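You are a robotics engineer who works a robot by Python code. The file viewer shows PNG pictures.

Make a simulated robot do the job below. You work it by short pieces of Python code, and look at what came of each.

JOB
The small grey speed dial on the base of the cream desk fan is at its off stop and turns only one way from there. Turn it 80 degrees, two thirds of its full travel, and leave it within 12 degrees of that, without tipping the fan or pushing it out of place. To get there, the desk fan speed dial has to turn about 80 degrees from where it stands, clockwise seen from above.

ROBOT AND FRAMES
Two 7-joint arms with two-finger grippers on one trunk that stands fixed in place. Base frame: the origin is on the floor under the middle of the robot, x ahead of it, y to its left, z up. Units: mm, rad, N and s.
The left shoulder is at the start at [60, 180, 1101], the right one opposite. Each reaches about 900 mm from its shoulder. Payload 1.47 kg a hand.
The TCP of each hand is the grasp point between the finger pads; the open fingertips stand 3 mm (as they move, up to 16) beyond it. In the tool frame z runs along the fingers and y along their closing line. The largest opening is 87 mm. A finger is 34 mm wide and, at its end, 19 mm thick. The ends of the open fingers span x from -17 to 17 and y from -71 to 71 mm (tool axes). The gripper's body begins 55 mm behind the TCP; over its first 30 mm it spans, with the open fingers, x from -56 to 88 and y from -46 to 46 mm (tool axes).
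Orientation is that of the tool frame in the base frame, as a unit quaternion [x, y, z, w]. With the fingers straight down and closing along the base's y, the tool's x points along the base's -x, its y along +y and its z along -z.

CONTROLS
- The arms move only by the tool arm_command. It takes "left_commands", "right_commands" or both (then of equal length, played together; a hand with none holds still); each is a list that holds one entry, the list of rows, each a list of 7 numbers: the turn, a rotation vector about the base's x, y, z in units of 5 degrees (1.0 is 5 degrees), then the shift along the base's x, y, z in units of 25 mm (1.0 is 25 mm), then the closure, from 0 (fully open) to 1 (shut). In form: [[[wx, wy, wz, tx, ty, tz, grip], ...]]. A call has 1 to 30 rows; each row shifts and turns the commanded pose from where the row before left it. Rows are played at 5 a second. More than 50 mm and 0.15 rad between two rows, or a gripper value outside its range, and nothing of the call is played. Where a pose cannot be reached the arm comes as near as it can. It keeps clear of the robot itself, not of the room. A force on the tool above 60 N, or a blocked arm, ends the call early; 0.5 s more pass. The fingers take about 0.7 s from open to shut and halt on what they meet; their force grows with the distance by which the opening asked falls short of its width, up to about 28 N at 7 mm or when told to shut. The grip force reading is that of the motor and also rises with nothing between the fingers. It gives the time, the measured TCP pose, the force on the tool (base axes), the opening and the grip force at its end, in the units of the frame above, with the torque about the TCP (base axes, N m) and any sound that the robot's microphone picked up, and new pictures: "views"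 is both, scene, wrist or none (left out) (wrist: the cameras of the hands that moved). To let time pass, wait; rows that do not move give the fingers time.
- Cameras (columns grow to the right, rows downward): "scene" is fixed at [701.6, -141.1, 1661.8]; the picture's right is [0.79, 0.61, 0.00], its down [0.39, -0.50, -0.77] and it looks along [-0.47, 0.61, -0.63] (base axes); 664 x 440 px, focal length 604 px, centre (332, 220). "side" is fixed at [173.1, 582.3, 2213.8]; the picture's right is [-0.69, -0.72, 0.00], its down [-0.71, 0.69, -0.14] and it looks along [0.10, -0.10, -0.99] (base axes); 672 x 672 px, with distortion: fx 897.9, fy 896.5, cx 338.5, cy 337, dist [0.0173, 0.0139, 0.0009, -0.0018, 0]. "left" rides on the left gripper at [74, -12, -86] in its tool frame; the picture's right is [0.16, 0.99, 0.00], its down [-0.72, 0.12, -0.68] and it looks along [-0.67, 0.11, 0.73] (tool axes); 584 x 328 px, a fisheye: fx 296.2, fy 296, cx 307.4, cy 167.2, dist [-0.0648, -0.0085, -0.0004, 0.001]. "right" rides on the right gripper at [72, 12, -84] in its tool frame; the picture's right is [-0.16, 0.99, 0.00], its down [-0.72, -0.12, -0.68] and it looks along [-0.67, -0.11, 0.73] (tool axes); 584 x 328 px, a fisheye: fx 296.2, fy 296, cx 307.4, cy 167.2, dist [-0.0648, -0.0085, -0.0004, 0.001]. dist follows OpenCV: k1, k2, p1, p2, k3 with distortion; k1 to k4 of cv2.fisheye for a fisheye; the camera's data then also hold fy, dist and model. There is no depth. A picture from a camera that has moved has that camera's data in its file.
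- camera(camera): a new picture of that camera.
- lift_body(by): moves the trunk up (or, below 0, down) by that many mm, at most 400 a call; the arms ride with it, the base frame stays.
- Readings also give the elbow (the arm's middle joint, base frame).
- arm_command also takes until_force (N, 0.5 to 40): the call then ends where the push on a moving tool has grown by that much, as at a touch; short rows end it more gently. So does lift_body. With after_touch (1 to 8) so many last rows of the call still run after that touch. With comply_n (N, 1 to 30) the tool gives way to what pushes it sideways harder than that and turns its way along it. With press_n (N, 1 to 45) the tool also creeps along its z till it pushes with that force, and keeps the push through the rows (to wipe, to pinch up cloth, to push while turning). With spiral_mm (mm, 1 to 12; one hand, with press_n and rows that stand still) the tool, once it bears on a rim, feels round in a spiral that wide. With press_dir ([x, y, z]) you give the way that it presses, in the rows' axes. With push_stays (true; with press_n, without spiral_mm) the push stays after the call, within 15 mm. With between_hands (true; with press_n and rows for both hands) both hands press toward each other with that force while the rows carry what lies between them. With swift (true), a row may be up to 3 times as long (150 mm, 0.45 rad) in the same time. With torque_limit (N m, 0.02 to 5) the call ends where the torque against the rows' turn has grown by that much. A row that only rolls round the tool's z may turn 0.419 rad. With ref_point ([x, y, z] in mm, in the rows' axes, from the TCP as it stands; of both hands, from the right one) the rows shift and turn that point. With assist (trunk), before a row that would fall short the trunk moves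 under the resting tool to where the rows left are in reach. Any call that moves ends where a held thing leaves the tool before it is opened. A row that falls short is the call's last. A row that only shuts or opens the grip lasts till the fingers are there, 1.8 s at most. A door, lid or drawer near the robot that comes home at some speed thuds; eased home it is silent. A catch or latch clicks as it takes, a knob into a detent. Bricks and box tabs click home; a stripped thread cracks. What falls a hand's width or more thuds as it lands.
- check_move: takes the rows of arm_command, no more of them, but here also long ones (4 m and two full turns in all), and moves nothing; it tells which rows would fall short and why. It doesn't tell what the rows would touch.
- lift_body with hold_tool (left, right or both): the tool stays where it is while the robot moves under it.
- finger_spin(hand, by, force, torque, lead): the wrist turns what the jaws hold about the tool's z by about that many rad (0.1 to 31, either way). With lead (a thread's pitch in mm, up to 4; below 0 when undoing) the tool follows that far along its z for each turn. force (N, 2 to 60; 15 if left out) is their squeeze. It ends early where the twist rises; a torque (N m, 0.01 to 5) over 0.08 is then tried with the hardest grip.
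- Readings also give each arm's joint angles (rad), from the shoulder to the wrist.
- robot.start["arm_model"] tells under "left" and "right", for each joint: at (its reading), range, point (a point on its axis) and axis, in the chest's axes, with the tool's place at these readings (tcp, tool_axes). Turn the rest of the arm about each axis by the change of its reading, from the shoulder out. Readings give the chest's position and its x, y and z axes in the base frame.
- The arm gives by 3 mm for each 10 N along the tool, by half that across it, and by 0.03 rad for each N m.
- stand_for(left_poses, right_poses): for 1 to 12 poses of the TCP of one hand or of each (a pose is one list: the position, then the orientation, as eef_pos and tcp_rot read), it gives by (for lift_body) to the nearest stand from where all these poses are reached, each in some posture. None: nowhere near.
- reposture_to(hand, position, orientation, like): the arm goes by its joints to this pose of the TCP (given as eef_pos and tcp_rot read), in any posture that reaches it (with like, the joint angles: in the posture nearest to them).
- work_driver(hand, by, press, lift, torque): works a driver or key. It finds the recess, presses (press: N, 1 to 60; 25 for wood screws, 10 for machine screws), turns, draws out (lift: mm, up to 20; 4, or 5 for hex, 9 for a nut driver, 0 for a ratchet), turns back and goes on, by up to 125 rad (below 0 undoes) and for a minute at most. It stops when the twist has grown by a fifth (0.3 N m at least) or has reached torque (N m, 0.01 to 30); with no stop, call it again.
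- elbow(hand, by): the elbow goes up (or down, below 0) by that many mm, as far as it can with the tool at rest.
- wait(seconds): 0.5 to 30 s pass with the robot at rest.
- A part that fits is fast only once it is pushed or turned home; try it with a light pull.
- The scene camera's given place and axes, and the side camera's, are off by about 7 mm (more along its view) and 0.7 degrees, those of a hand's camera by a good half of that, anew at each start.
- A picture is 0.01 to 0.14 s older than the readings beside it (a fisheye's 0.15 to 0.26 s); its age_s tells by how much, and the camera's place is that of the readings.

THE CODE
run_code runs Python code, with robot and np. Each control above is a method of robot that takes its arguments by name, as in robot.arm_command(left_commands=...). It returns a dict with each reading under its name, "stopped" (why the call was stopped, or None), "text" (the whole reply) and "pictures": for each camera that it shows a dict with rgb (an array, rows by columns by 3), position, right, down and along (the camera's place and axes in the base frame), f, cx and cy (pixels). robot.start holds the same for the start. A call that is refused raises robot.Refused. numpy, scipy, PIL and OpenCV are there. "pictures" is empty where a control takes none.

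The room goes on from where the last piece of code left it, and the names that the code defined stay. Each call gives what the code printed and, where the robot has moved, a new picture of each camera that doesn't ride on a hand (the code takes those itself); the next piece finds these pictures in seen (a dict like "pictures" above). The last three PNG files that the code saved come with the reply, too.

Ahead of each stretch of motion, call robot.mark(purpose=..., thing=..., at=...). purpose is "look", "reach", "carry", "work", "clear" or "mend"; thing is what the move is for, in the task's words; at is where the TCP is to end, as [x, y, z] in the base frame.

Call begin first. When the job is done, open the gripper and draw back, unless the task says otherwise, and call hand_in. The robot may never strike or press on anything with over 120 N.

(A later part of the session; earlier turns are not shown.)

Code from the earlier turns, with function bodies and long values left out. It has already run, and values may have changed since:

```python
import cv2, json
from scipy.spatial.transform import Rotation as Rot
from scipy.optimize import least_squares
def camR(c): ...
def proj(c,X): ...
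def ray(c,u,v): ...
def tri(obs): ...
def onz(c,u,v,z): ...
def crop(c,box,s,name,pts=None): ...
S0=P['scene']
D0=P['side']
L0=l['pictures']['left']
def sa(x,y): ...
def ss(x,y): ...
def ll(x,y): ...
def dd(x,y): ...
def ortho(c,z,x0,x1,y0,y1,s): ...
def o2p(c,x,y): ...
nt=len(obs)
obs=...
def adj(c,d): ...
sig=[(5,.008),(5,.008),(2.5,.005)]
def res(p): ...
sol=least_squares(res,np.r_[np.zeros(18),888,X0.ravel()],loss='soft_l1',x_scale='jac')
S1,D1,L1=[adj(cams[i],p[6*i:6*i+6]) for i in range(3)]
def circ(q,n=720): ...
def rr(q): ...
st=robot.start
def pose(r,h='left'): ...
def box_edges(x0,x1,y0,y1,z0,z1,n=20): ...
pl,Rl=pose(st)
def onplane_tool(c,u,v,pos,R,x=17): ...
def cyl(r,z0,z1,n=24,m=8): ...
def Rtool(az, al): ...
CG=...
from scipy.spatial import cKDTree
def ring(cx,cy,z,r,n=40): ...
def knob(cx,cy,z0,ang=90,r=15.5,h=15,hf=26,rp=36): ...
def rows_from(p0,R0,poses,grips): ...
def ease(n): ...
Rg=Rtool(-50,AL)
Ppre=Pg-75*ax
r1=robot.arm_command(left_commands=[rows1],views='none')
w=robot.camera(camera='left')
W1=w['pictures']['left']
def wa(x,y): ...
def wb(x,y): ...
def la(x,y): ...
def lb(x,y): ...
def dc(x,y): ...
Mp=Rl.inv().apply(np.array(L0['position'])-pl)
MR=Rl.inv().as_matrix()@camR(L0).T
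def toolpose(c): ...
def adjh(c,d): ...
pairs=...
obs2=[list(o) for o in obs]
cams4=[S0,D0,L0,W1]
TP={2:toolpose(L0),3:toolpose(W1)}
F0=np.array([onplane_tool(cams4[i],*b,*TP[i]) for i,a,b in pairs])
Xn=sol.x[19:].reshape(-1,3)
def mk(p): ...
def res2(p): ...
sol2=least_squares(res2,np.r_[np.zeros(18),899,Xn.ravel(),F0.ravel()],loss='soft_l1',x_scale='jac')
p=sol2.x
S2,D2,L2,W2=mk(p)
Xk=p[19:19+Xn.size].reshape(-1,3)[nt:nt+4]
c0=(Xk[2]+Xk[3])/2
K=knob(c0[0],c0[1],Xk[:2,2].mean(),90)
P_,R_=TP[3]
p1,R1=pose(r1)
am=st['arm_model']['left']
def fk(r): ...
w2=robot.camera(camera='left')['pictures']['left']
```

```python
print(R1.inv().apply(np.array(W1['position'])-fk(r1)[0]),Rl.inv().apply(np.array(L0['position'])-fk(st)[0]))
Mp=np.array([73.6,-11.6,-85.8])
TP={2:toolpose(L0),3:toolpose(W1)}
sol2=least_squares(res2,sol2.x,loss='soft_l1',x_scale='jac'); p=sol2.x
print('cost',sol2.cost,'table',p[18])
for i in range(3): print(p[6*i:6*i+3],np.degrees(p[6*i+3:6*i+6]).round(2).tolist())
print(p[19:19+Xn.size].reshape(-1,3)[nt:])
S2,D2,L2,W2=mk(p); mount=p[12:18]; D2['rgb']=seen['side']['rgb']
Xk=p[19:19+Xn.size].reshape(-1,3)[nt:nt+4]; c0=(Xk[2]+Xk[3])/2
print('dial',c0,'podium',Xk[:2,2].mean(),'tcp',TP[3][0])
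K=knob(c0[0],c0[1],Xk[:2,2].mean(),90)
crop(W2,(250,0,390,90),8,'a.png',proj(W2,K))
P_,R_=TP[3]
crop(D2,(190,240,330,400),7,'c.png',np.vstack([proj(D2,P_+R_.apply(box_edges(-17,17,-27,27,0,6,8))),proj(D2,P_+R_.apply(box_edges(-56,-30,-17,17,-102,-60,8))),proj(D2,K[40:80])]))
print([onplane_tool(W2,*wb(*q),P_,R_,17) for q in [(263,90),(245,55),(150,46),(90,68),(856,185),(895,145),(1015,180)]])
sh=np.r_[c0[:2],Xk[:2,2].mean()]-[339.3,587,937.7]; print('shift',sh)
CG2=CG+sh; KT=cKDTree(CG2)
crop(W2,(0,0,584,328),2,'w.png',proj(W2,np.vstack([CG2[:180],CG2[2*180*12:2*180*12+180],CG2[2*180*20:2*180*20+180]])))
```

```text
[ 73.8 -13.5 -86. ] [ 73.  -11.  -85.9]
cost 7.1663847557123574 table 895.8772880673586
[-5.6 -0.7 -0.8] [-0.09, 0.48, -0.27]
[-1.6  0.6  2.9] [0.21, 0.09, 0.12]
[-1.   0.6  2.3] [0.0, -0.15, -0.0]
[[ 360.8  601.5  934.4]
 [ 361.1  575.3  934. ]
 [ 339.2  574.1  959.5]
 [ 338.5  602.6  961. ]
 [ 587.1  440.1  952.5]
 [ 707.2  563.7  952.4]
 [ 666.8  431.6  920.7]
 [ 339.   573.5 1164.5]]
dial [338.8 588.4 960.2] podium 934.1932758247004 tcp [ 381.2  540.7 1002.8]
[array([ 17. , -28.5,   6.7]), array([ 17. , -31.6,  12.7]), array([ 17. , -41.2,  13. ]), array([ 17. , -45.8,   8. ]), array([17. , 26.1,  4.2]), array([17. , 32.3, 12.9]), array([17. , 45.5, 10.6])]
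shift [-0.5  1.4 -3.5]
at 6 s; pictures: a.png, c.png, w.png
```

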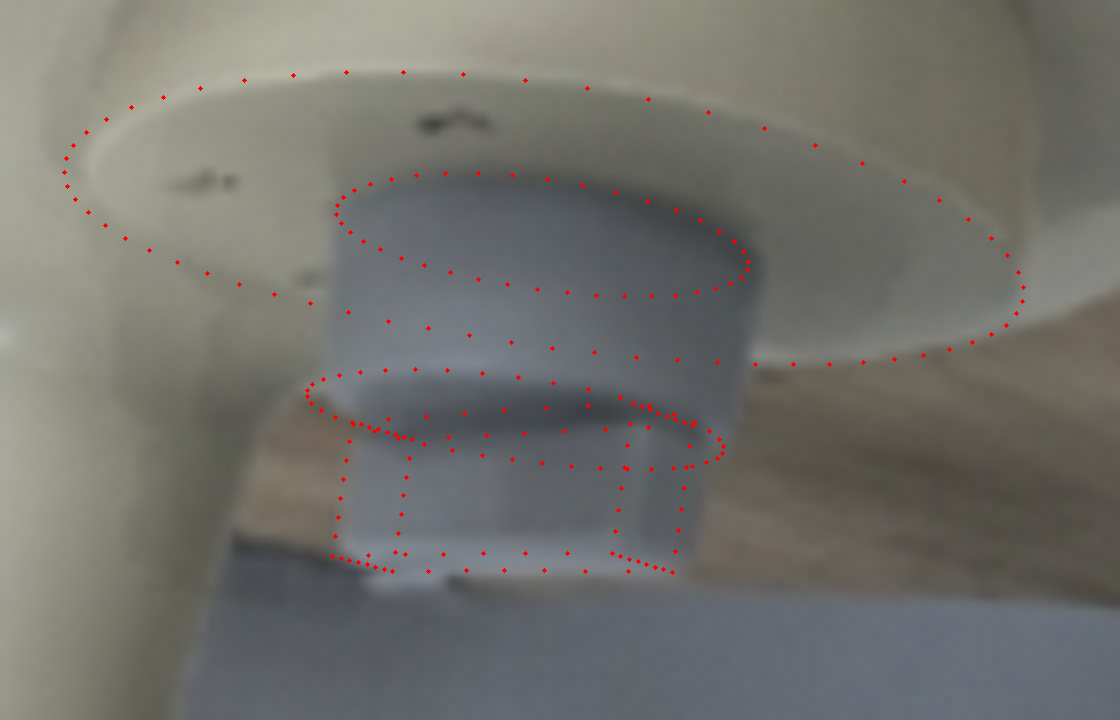

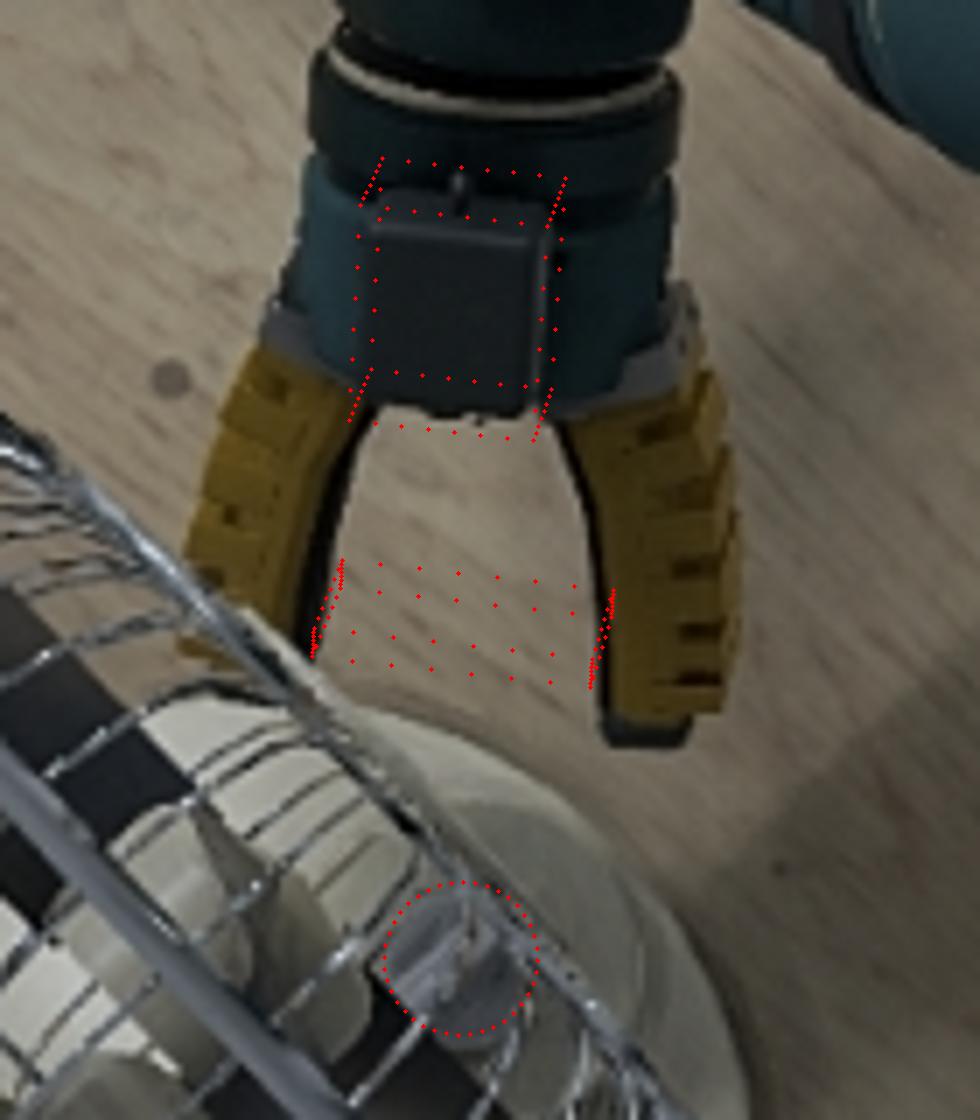

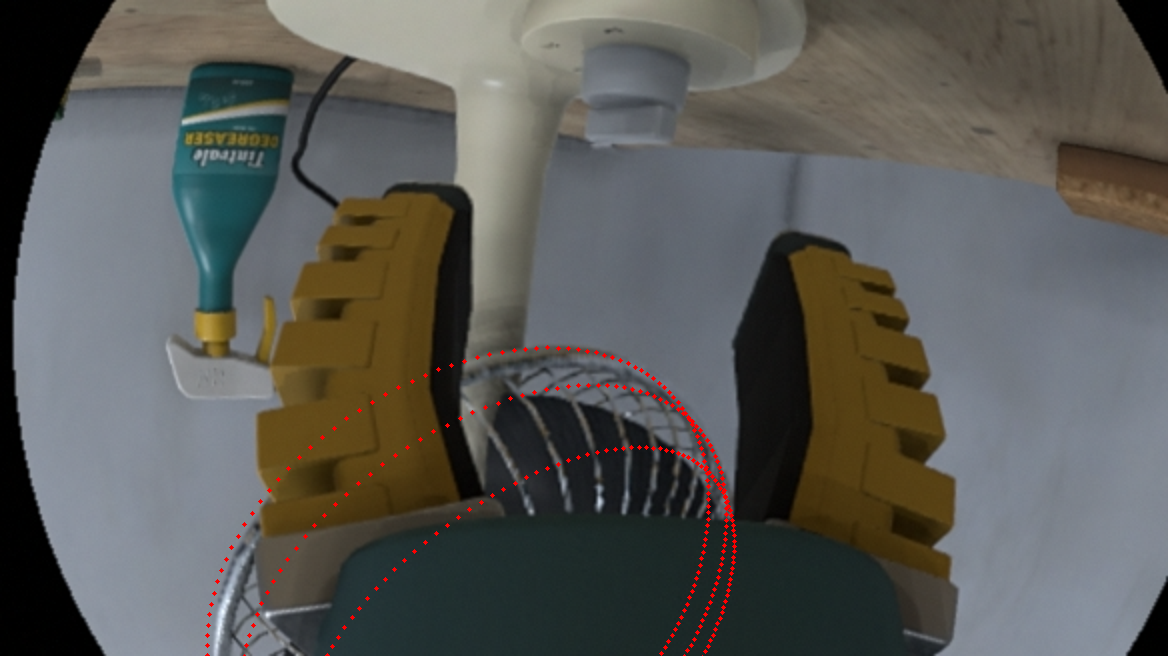

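```python
HB=np.vstack([cyl(37,-55,-120),box_edges(-56,-30,-16,16,-100,-55,8),box_edges(70,98,-25,2,-110,-80,5),cyl(42,-120,-150),cyl(62,-150,-245)])
C0=np.array([338.9,588.2,0]); zp=934.5
def grip_pose(az,al,back=2,gap=3):
    a=np.radians(al); return C0+[back*np.cos(np.radians(az)),back*np.sin(np.radians(az)),zp+gap+15.5*np.cos(a)+17*np.sin(a)],Rtool(az,al)
for al in (58,59,60,61):
    print(al,[(az,round(KT.query(grip_pose(az,al)[0]+Rtool(az,al).apply(HB))[0].min(),1)) for az in(-50,-70,-90,-110,-130,-135)],'table',round((grip_pose(-90,al)[0][2]+Rtool(-90,al).apply(HB)[:,2]).min()-896.3))
AL=59
Pg,Rg2=grip_pose(-50,AL); ax=Rg2.apply([0,0,1])
cur=(TP[3][0],Rg)   # where the hand truly stands, commanded orientation
tgt=Pg-18*ax
s=ease(7); rv=(Rg2*Rg.inv()).as_rotvec()
poses=[(cur[0]+u*(tgt-cur[0]),Rot.from_rotvec(rv*u)*Rg) for u in s]
print([round(KT.query(q+Q.apply(HB))[0].min()) for q,Q in poses])
robot.mark(purpose='reach',thing='the speed dial of the desk fan',at=[float(v) for v in Pg])
r2=robot.arm_command(left_commands=[rows_from(*cur,poses,0.4+0.07*s)],views='none')
print(r2['text'][:330])
W3r=robot.camera(camera='left')['pictures']['left']; W3=adjh(W3r,mount)
print('tgt',tgt,'is',toolpose(W3r)[0],fk(r2)[0])
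crop(W3,(0,0,584,328),2,'w.png',proj(W3,K))
crop(W3,(190,40,430,200),5,'a.png')
```

```text
58 [(-50, np.float64(10.0)), (-70, np.float64(14.9)), (-90, np.float64(19.5)), (-110, np.float64(15.1)), (-130, np.float64(10.5)), (-135, np.float64(9.4))] table 23
59 [(-50, np.float64(11.0)), (-70, np.float64(16.2)), (-90, np.float64(20.8)), (-110, np.float64(16.4)), (-130, np.float64(11.4)), (-135, np.float64(10.2))] table 21
60 [(-50, np.float64(11.9)), (-70, np.float64(17.5)), (-90, np.float64(22.1)), (-110, np.float64(17.7)), (-130, np.float64(12.3)), (-135, np.float64(11.2))] table 19
61 [(-50, np.float64(12.9)), (-70, np.float64(18.8)), (-90, np.float64(23.4)), (-110, np.float64(19.0)), (-130, np.float64(13.3)), (-135, np.float64(12.2))] table 17
[38, 34, 29, 24, 19, 17, 16]
t: 7.3
left_eef_pos: [348.0, 573.0, 968.6]
left_tcp_rot: [0.79, -0.369, -0.443, -0.21]
left_force: [0.5, 0.2, 0.7]
left_torque: [-0.01, -0.01, 0.0]
left_width: 48.1
left_grasp_force: 3.9
left_joint angles: [0.614, 0.555, 0.035, 1.866, -1.393, 1.398, 2.641]
left_elbow: [245.9, 401.6, 1329.6]
right_eef_pos: [464.2, 18.9, 1267.6]
r
tgt [350.1 574.8 969.3] is [348.8 573.9 968.3] [348.5 574.  968.7]
at 7 s; pictures: scene, side, w.png, a.png
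```

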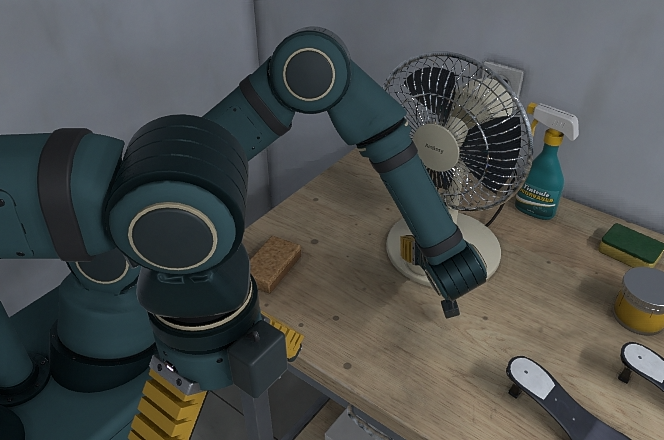

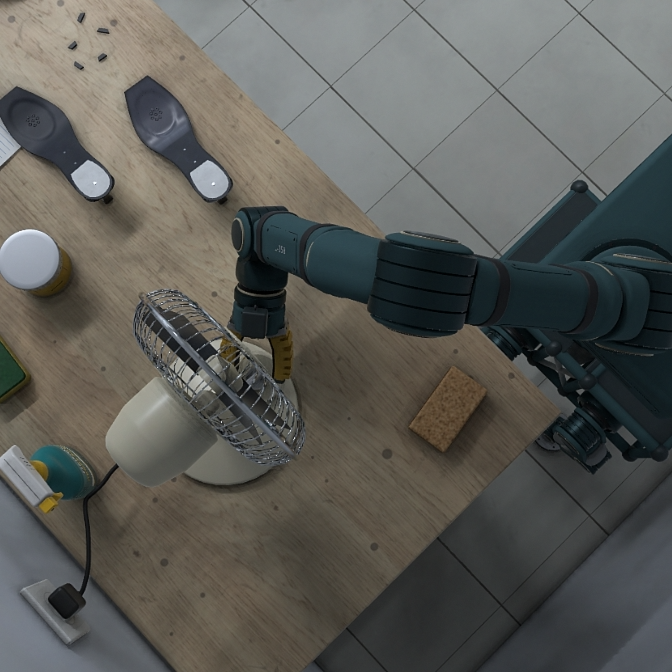

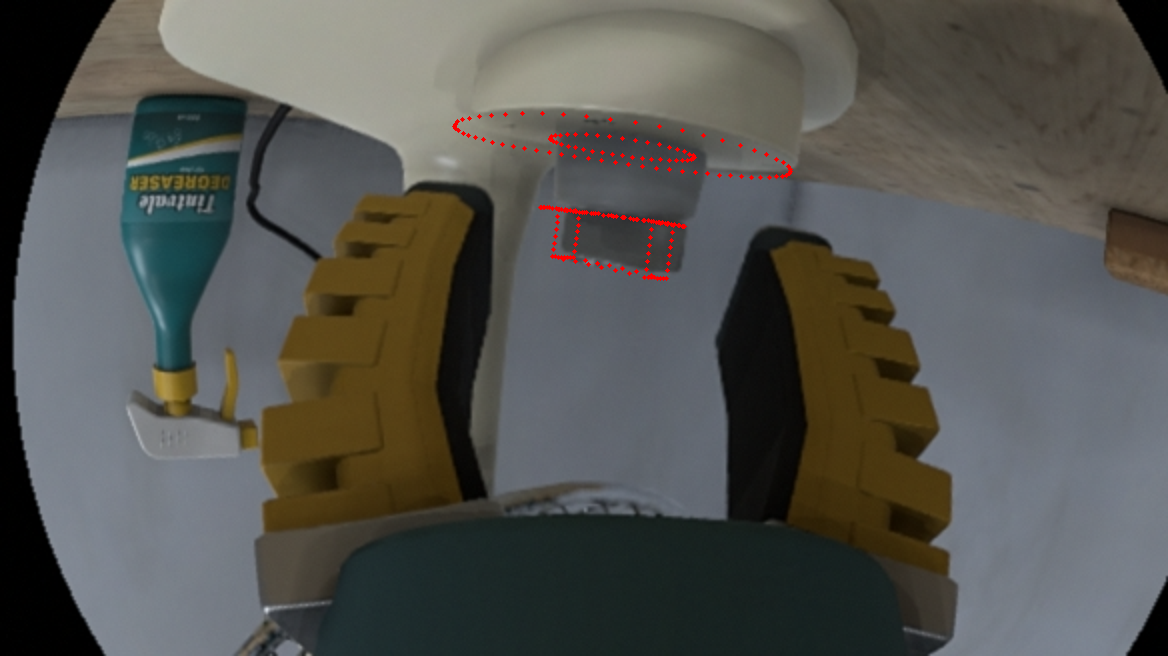

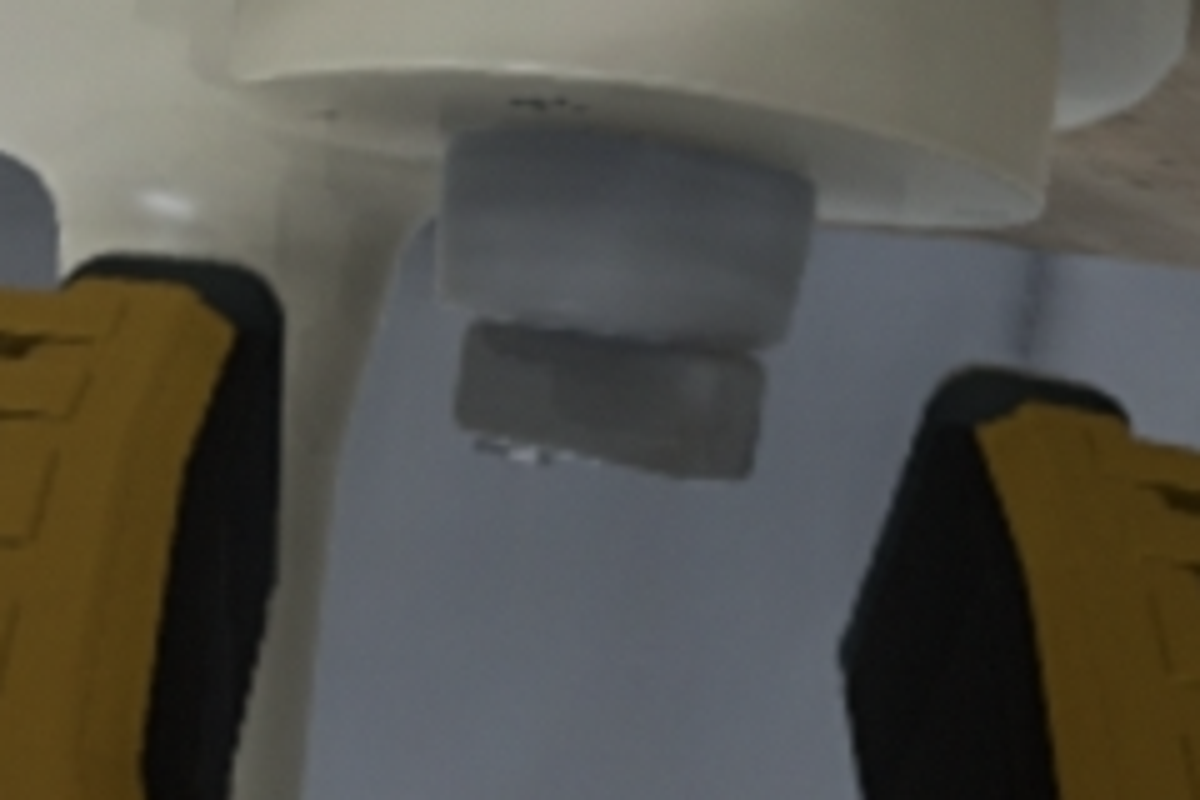

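```python
def w3(x,y): return (190+x/5-.5,40+y/5-.5)
# silhouette points: (pixel, part)
sil3={'knob':[w3(443,160),w3(438,285),w3(815,195),w3(791,335)],
      'ktop':[w3(460,303),w3(770,347)],
      'pod':[w3(236,60),w3(1046,190),w3(1054,100)],
      'prim':[w3(330,70),w3(500,66),w3(700,88),w3(900,138),w3(980,226),w3(860,225),w3(380,152)]}
sil1={'knob':[wa(333,220),wa(326,370),wa(762,275),wa(737,420)],
      'ktop':[wa(450,368),wa(580,385)],
      'pod':[wa(87,150),wa(1022,260)],
      'prim':[wa(200,93),wa(400,72),wa(600,83),wa(800,135),wa(900,345),wa(780,364)]}
def sil_res(c,sil,cx,cy,z0,rb,rt,h,rp):
    r=[];o=np.array(c['position'])
    for k in('knob','pod'):
        for q in sil[k]:
            d=ray(c,*q); t=((cx-o[0])*d[0]+(cy-o[1])*d[1])/(d[0]**2+d[1]**2); X=o+t*d
            rad=rp if k=='pod' else rb+(rt-rb)*(X[2]-z0)/h
            r.append((np.hypot(X[0]-cx,X[1]-cy)-rad)/.25)
    for k,z,rad in(('ktop',z0+h,rt-.5),('prim',z0,rp-.5)):
        pp=proj(c,ring(cx,cy,z,rad,4000))
        r+=[np.min(np.linalg.norm(pp-np.array(q),axis=1))/.7 for q in sil[k]]
    return r
def rk(q):
    return np.array(sil_res(W3,sil3,*q[:3],*q[6:])+sil_res(W2,sil1,*q[3:6],*q[6:])+list((q[:3]-q[3:6])/1.5)+[(q[9]-35.3)/.7])
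sk=least_squares(rk,[337.5,586.5,934,338.8,588,934,16,15,15,35.3],loss='soft_l1',diff_step=1e-5); print(sk.x,sk.cost)
q=sk.x; P3,R3=toolpose(W3r)
K3=knob(q[0],q[1],q[2],90,15.5,q[8],26,q[9])
crop(W3,(190,40,430,200),5,'a.png',proj(W3,K3))
print('axis in tool',R3.inv().apply(np.array([q[0],q[1],q[2]+q[8]])-P3))
tips=[onplane_tool(W3,*w3(*a),P3,R3,17) for a in [(284,320),(262,275),(232,258),(120,254),(233,328),(925,408),(945,378),(975,366),(1080,385),(975,428)]]
for t in tips: print(t,P3+R3.apply(t))
```

```text
[335.8 588.  932.1 337.3 589.  933.   16.3  15.3  15.4  35.4] 6.384176106690379
axis in tool [ 7.7  1.  27.1]
[ 17.  -24.4   6.4] [369.7 587.  950.4]
[ 17.  -27.2  12.6] [368.5 592.8 947.3]
[ 17.  -30.   14.7] [369.4 596.1 946.1]
[ 17.  -38.8  13.9] [376.7 601.2 946.6]
[ 17.  -27.8   4.7] [373.3 588.  951.4]
[17.  22.9  6.3] [333.5 556.6 950.4]
[17.  25.5 11.2] [328.8 558.2 947.9]
[17.  28.7 14. ] [324.8 557.9 946.4]
[17.  38.2 14.2] [317.4 552.  946.3]
[17.  26.6  4.7] [331.5 553.2 951.2]
at 7 s; pictures: a.png
```

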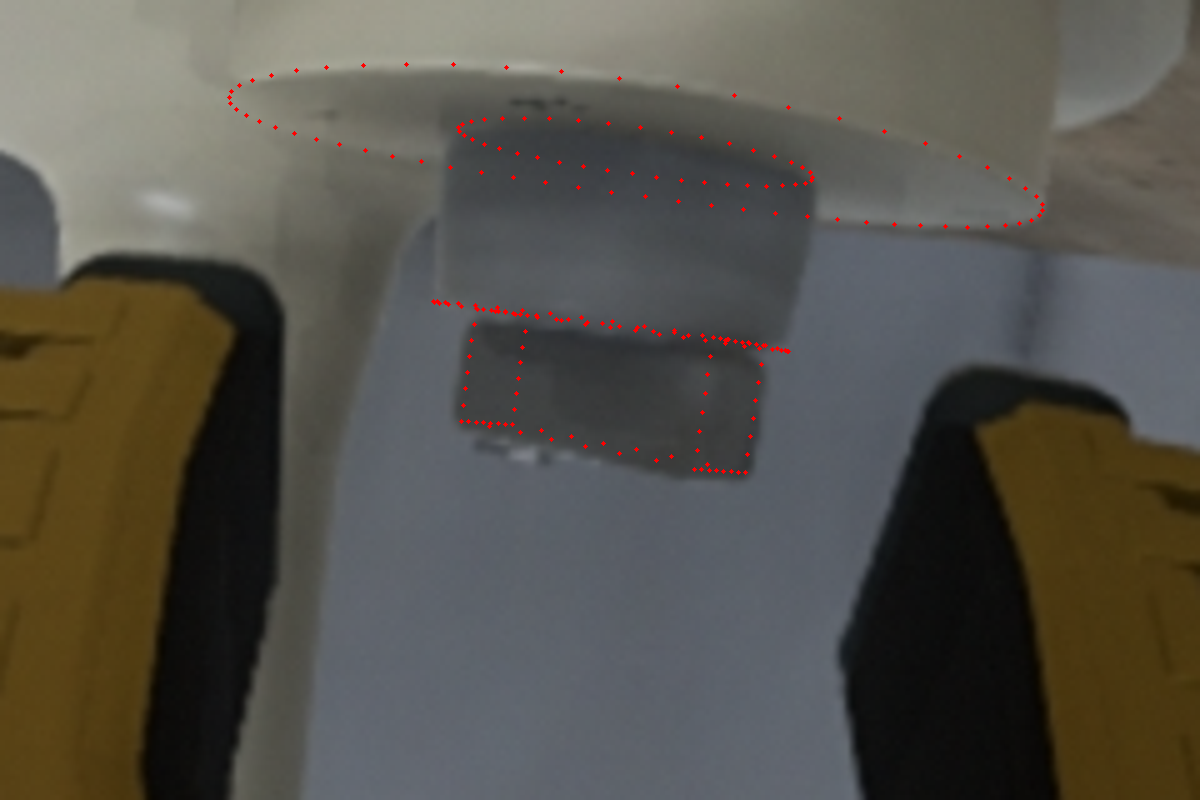

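```python
dlt=np.array([-13.4,13.6,-11.3])
s=ease(5); ds=np.diff(np.r_[0,s])
robot.mark(purpose='reach',thing='the speed dial of the desk fan',at=[float(v) for v in P3+dlt])
r3=robot.arm_command(left_commands=[[[0,0,0,*map(float,dlt*d/25),0.47] for d in ds]],until_force=6,views='none')
print(r3['stopped'],r3['left_eef_pos'],r3['left_force'])
W4r=robot.camera(camera='left')['pictures']['left']; W4=adjh(W4r,mount)
crop(W4,(190,60,430,220),5,'a.png')
if r3['stopped'] is None:
    r4=robot.arm_command(left_commands=[[[0,0,0,0,0,0,g] for g in (0.62,0.75,1,1,1)]],views='none')
    print(r4['text'][:420])
    W5r=robot.camera(camera='left')['pictures']['left']; W5=adjh(W5r,mount)
    crop(W5,(190,60,430,220),5,'b.png')
```

```text
None [335.4, 587.4, 957.6] [0.6, -0.2, 0.3]
t: 10.2
left_eef_pos: [337.1, 588.0, 958.5]
left_tcp_rot: [0.788, -0.37, -0.446, -0.207]
left_force: [3.3, 0.4, 3.1]
left_mean force: [1.76, 0.56, 0.89]
left_torque: [-0.08, 0.04, 0.01]
left_width: 25.0
left_grasp_force: 28.9
left_joint angles: [0.639, 0.565, 0.012, 1.868, -1.419, 1.361, 2.641]
left_elbow: [241.2, 404.5, 1323.9]
right_eef_pos: [464.6, 18.8, 1267.5]
right_tcp_rot: [0.001, 1.0, 0.0, 0.0]
right_force: [
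at 10 s; pictures: scene, side, a.png, b.png
```

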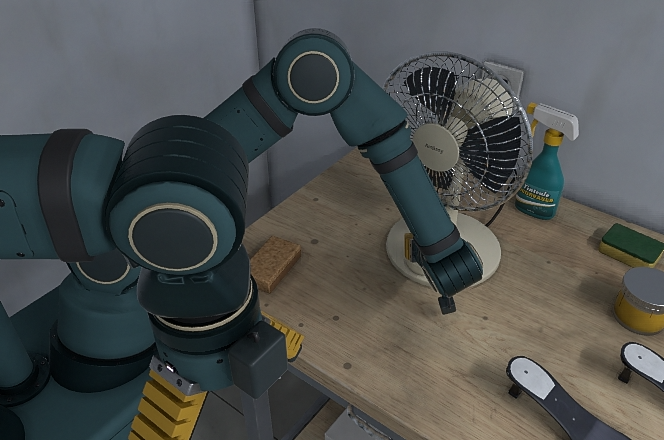

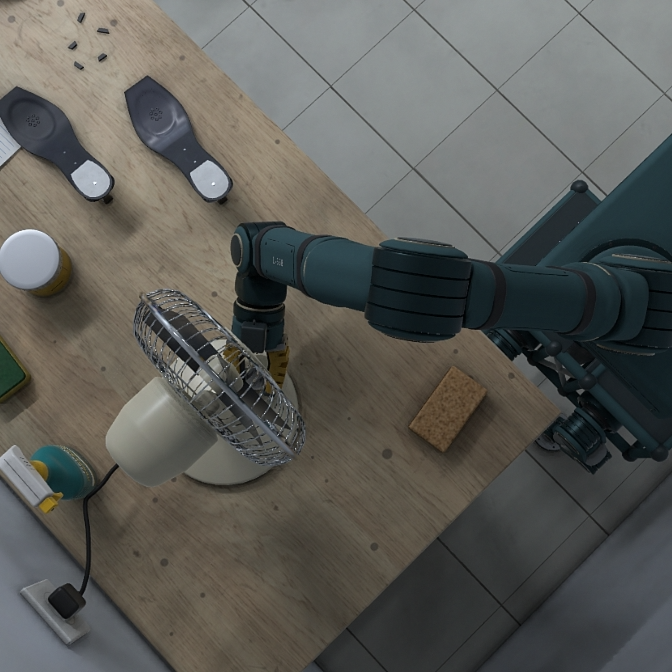

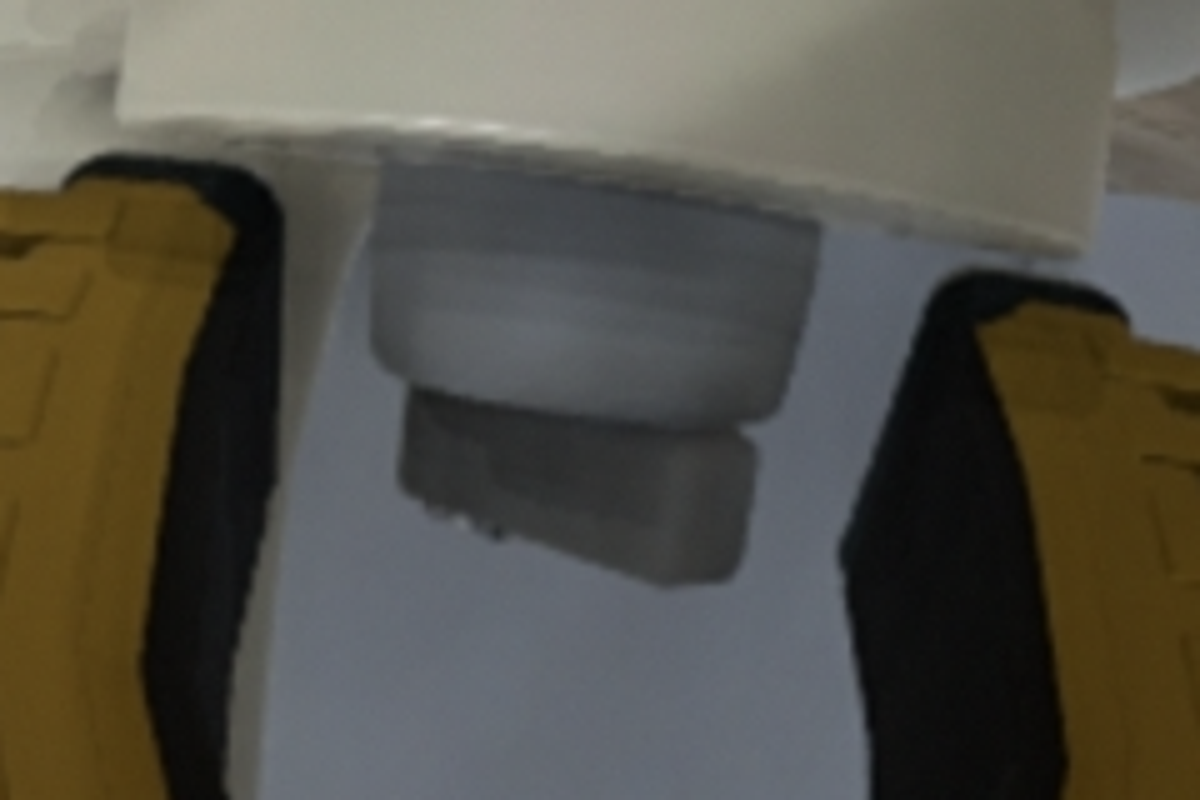

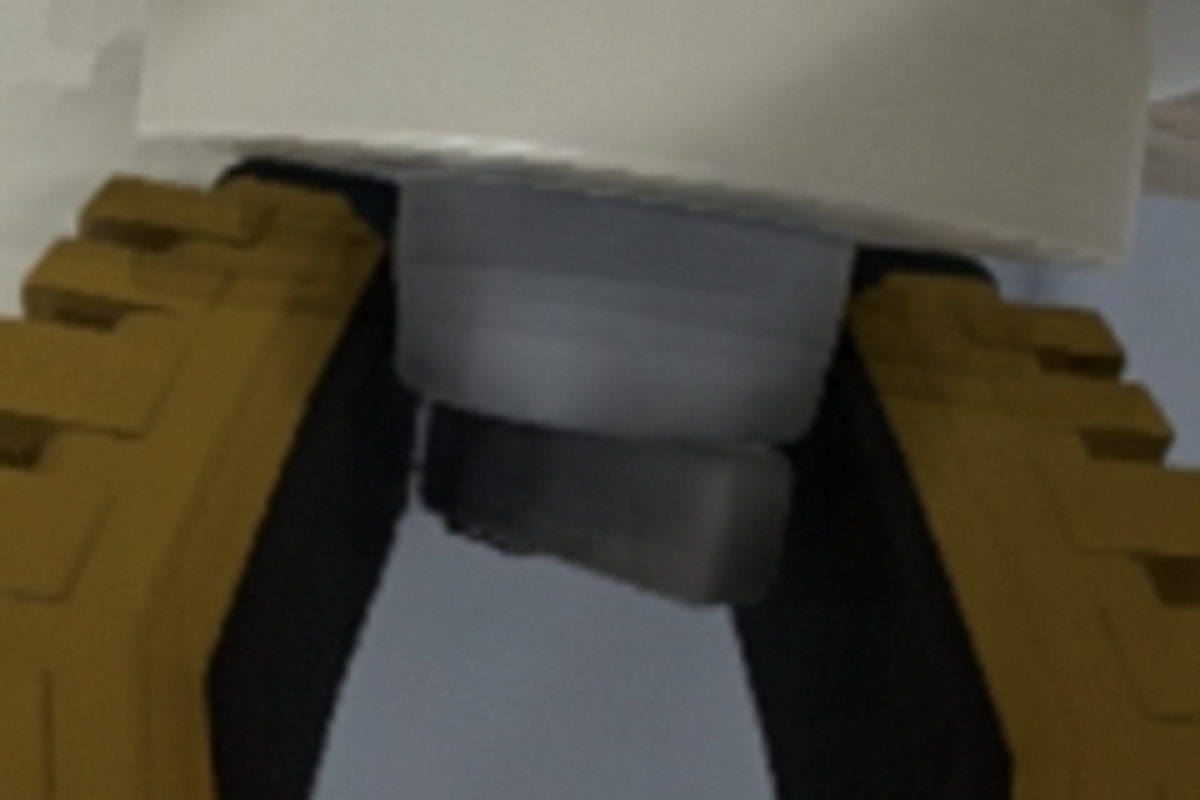

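```python
def w4(x,y): return (190+x/5-.5,60+y/5-.5)
sil4={'knob':[w4(378,180),w4(370,330),w4(820,245),w4(788,390)],'ktop':[w4(500,403),w4(650,425)],'pod':[w4(122,40),w4(116,105),w4(1092,235),w4(1115,60)],'prim':[w4(300,122),w4(500,124),w4(800,178)]}
sil5={'knob':[w4(400,200),w4(395,340),w4(853,265),w4(818,410)],'ktop':[w4(520,418),w4(680,443)],'pod':[w4(148,40),w4(138,118),w4(1126,245),w4(1148,60)],'prim':[w4(320,137),w4(520,141),w4(830,195)]}
shape=sk.x[6:]
for c,cr,sil in((W4,W4r,sil4),(W5,W5r,sil5)):
    f=least_squares(lambda q:sil_res(c,sil,*q,*shape),[336,588,932],loss='soft_l1',diff_step=1e-5)
    Pq,Rq=toolpose(cr); print('axis',f.x,'tcp',Pq,'diff',f.x-Pq,'cost',round(f.cost,1),'rot',np.degrees((Rq*Rg2.inv()).as_rotvec()))
print(fk(r3)[0],fk(r4)[0])
def shift(a,b,box):
    A=cv2.cvtColor(np.ascontiguousarray(a[box[1]:box[3],box[0]:box[2]]),cv2.COLOR_RGB2GRAY).astype('f4'); B=cv2.cvtColor(np.ascontiguousarray(b[box[1]:box[3],box[0]:box[2]]),cv2.COLOR_RGB2GRAY).astype('f4')
    M=np.eye(2,3,dtype='f4'); cc,M=cv2.findTransformECC(A,B,M,cv2.MOTION_TRANSLATION); return [round(float(v),2) for v in M[:,2]],round(cc,3)
def fanshift():
    print('fan shift px: side motor',shift(D0['rgb'],seen['side']['rgb'],(100,390,200,495)),'side base',shift(D0['rgb'],seen['side']['rgb'],(190,462,280,495)),'scene cage',shift(S0['rgb'],seen['scene']['rgb'],(460,60,540,200)))
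fanshift()
```

```text
axis [339.7 587.7 933.1] tcp [337.1 587.6 956.5] diff [  2.6   0.1 -23.5] cost 5.2 rot [-0.1 -0.3 -0. ]
axis [341.  586.2 934.2] tcp [339.1 588.5 957.1] diff [  1.8  -2.3 -22.9] cost 5.3 rot [-0.2  0.1 -0.1]
[335.  588.2 957.6] [336.9 587.7 958.2]
fan shift px: side motor ([0.15, -0.08], 0.997) side base ([-0.03, -0.02], 0.996) scene cage ([-0.26, 0.06], 0.968)
at 10 s; pictures: none, as the robot has not moved
```

```python
off=np.array([2.4,0.1,0]); Pc=np.array([336.0,587.8,957.2]); AX=Pc+off
def turn_poses(a0,a1,n):
    out=[]
    for u in ease(n):
        Q=Rot.from_euler('z',a0+(a1-a0)*u,degrees=True); out.append((AX+Q.apply(-off),Q*Rg2))
    return out
poses=turn_poses(0,-80,22)
print('cage clearance',[round(KT.query(q+[0,0,1]+Q.apply(HB))[0].min()) for q,Q in poses])
rowsT=rows_from(Pc,Rg2,poses,[1]*len(poses))
ck=robot.check_move(left_commands=[rowsT])['text']; print(ck)
if ck.startswith('every'):
    robot.mark(purpose='work',thing='the speed dial of the desk fan',at=[float(v) for v in poses[-1][0]])
    r5=robot.arm_command(left_commands=[rowsT],torque_limit=0.6,until_force=14,views='none')
    print(r5['stopped']); print(r5['text'])
    W6r=robot.camera(camera='left')['pictures']['left']; W6=adjh(W6r,mount)
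    crop(W6,(190,60,430,220),5,'b.png'); crop(W6,(0,0,584,328),2,'w.png')
    print('turned',np.degrees((toolpose(W6r)[1]*toolpose(W5r)[1].inv()).as_rotvec()))
```

```text
cage clearance [12, 12, 13, 13, 14, 15, 15, 17, 18, 19, 19, 19, 18, 16, 15, 14, 14, 13, 12, 12, 11, 11]
every row is in reach
stopped in row 19 (left hand): the force on the tool changed by as much as was asked; the commanded pose now lies on the row's line, as far along as the tool got
t: 14.9
left_eef_pos: [341.9, 587.3, 958.8]
left_tcp_rot: [-0.426, 0.759, 0.244, 0.429]
left_force: [1.9, -2.1, 0.6]
left_torque: [0.07, -0.09, 0.04]
left_width: 25.0
left_grasp_force: 28.9
left_joint angles: [1.435, 0.358, 0.564, 2.368, -2.848, 0.927, 2.632]
left_elbow: [100.1, 438.7, 1357.5]
right_eef_pos: [463.2, 18.5, 1267.7]
right_tcp_rot: [0.001, 1.0, 0.0, 0.0]
right_force: [-0.9, -0.3, 0.2]
right_torque: [0.0, -0.04, -0.03]
right_width: 86.7
right_grasp_force: 0.1
right_joint angles: [-0.59, 0.398, 0.089, 1.44, -0.305, 1.534, 0.723]
right_elbow: [204.1, -195.0, 1436.1]
left joints allow a turn about the tool's z of: [5.585, -2.094]
trunk travel left (down, up): [-100.0, 130.0]
chest position: [29.2, -0.3, 1100.0]
chest axes: [[1.0, 0.0001, 0.0006], [-0.0001, 1.0, -0.0003], [-0.0006, 0.0003, 1.0]]
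heard: click
stopped in row 19 (left hand): the force on the tool changed by as much as was asked; the commanded pose now lies on the row's line, as far along as the tool got
turned [  0.    0.1 -70.9]
at 16 s; pictures: scene, side, b.png, w.png
```

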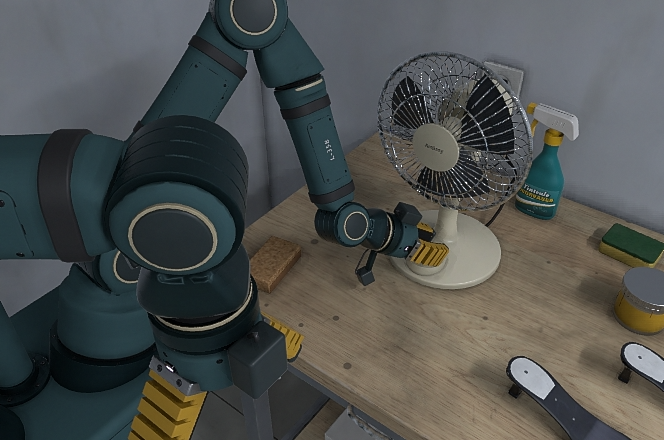

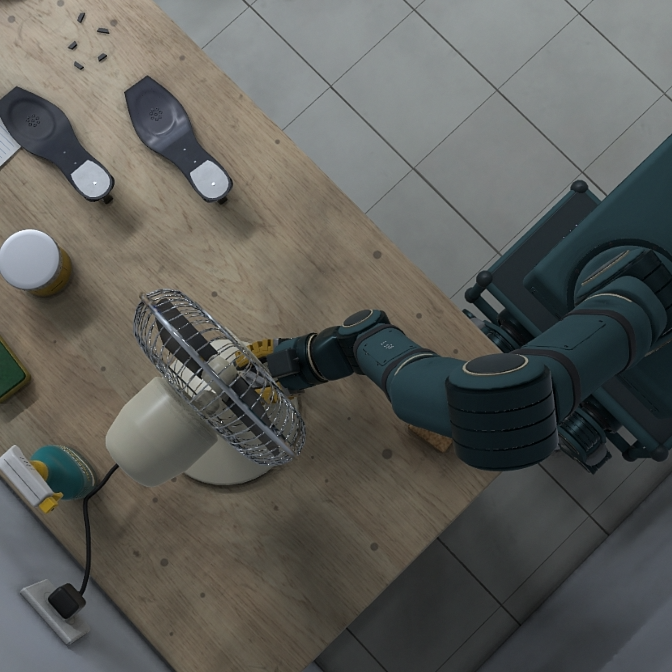

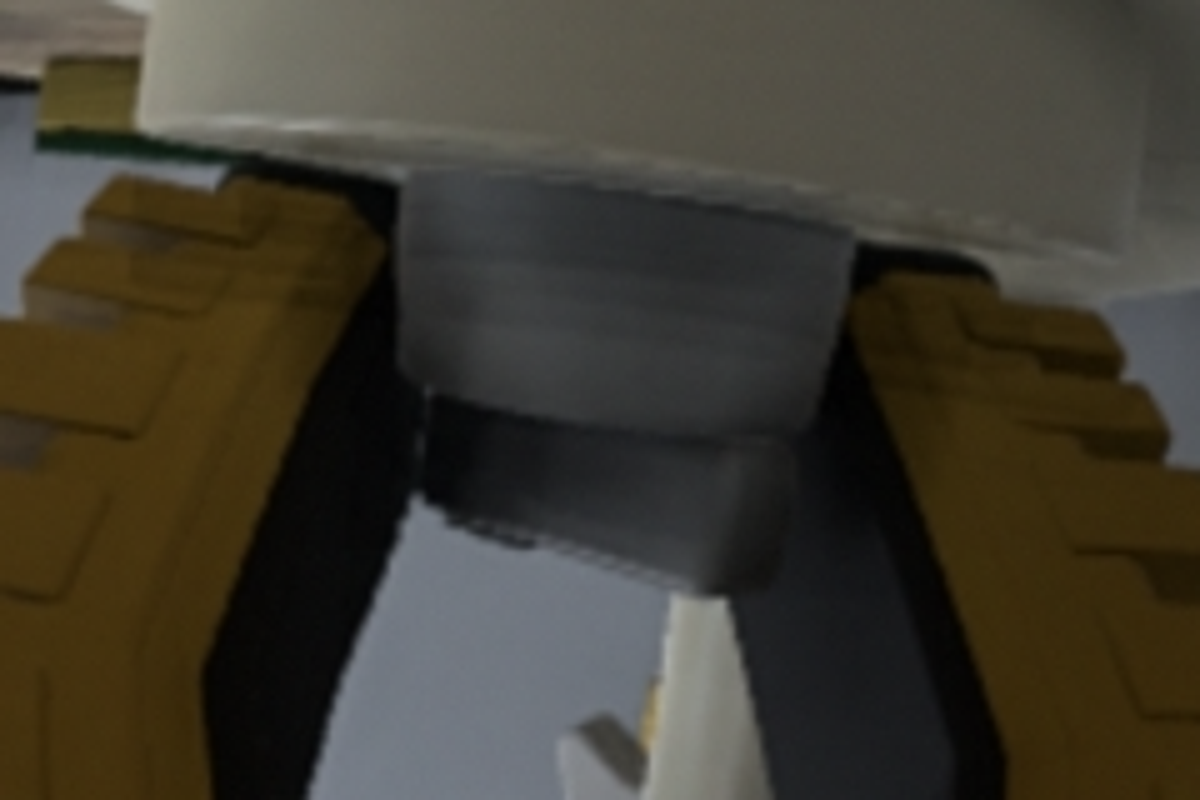

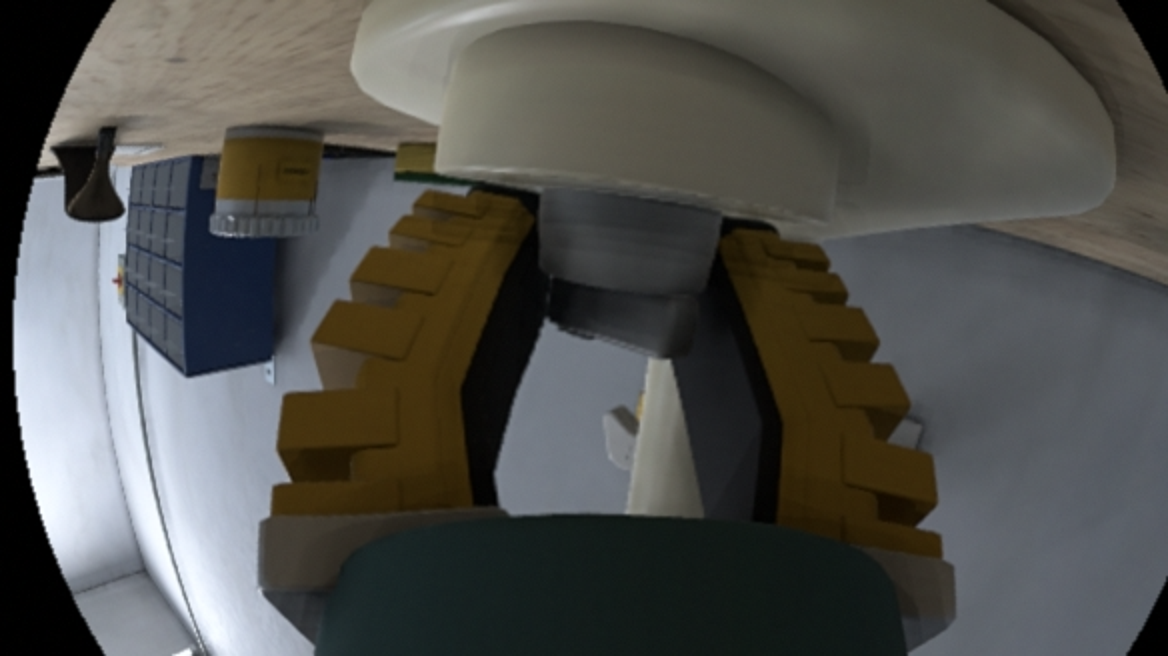

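```python
print('side motor',shift(D0['rgb'],seen['side']['rgb'],(100,400,175,495)),'side base',shift(D0['rgb'],seen['side']['rgb'],(190,468,280,495)),'scene base',shift(S0['rgb'],seen['scene']['rgb'],(455,235,510,295)))
P6,R6=toolpose(W6r); print(P6,fk(r5)[0],np.degrees((R6*Rg2.inv()).as_rotvec()),np.degrees((fk(r5)[1]*fk(r4)[1].inv()).as_rotvec()))
S6=dict(S2); S6['rgb']=seen['scene']['rgb']; D6=dict(D2); D6['rgb']=seen['side']['rgb']
crop(S6,(340,160,520,300),6,'s.png'); crop(D6,(200,310,350,450),7,'d.png')
print('clear',KT.query(P6+R6.apply(HB))[0].min())
lim=np.array(am['range'])
def fkq(q): return fk({'left_joint angles':q,'chest position':r5['chest position'],'chest axes':r5['chest axes']})
def elbow_of(q):
    P=np.array(am['point'][3],float)
    for i in (2,1,0):
        a=np.array(am['axis'][i]); Q=Rot.from_rotvec(a/np.linalg.norm(a)*(q[i]-am['at'][i])); o=np.array(am['point'][i]); P=o+Q.apply(P-o)
    return P+r5['chest position']
q5=np.array(r5['left_joint angles']); Pf,Rf=fkq(q5)
np.set_printoptions(precision=2)
for extra in (0,-5,-10):
  for j3 in (0.2,0.4,0.564,0.7,0.9):
    Rt=Rot.from_euler('z',extra,degrees=True)*Rf
    def e(q):
        P,R=fkq(q); return np.r_[P-Pf,300*(R*Rt.inv()).as_rotvec(),300*(q[2]-j3)]
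    f=least_squares(e,q5); print(extra,f.x,round(f.cost,3),elbow_of(f.x).round())
np.set_printoptions(precision=1)
```

```text
side motor ([0.07, -0.08], 0.999) side base ([0.13, 0.01], 0.994) scene base ([-0.06, 0.01], 0.999)
[341.7 587.5 958.3] [342.  587.4 958.8] [ -0.1   0.3 -71. ] [  0.2   0.1 -71. ]
clear 13.520013809406656
0 [ 1.11  0.31  0.2   2.37 -2.9   0.89  2.78] 0.0 [ 131.  415. 1370.]
0 [ 1.29  0.33  0.4   2.37 -2.87  0.91  2.7 ] 0.0 [ 115.  426. 1364.]
0 [ 1.44  0.36  0.56  2.37 -2.85  0.93  2.63] 0.0 [ 100.  436. 1357.]
0 [ 1.55  0.39  0.7   2.37 -2.83  0.94  2.56] 0.0 [  86.  445. 1350.]
0 [ 1.72  0.46  0.9   2.37 -2.79  0.98  2.44] 0.0 [  62.  461. 1333.]
-5 [ 1.15  0.31  0.2   2.37 -3.05  0.86  2.82] 0.0 [ 125.  416. 1371.]
-5 [ 1.33  0.32  0.4   2.37 -3.01  0.86  2.74] 0.0 [ 108.  426. 1366.]
-5 [ 1.48  0.35  0.56  2.37 -2.98  0.87  2.66] 0.0 [  93.  435. 1359.]
-5 [ 1.6   0.38  0.7   2.37 -2.95  0.88  2.59] 0.0 [  79.  444. 1352.]
-5 [ 1.76  0.45  0.9   2.37 -2.91  0.9   2.47] 0.0 [  54.  458. 1337.]
-10 [ 1.2   0.3   0.2   2.36 -3.2   0.82  2.87] 0.0 [ 118.  417. 1372.]
-10 [ 1.38  0.32  0.4   2.36 -3.16  0.82  2.78] 0.0 [ 102.  426. 1367.]
-10 [ 1.52  0.34  0.56  2.36 -3.13  0.82  2.71] 0.0 [  87.  434. 1361.]
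-10 [ 1.64  0.37  0.7   2.36 -3.09  0.82  2.63] 0.0 [  73.  442. 1354.]
-10 [ 1.81  0.44  0.9   2.36 -3.03  0.83  2.5 ] 0.0 [  47.  456. 1340.]
at 16 s; pictures: s.png, d.png
```

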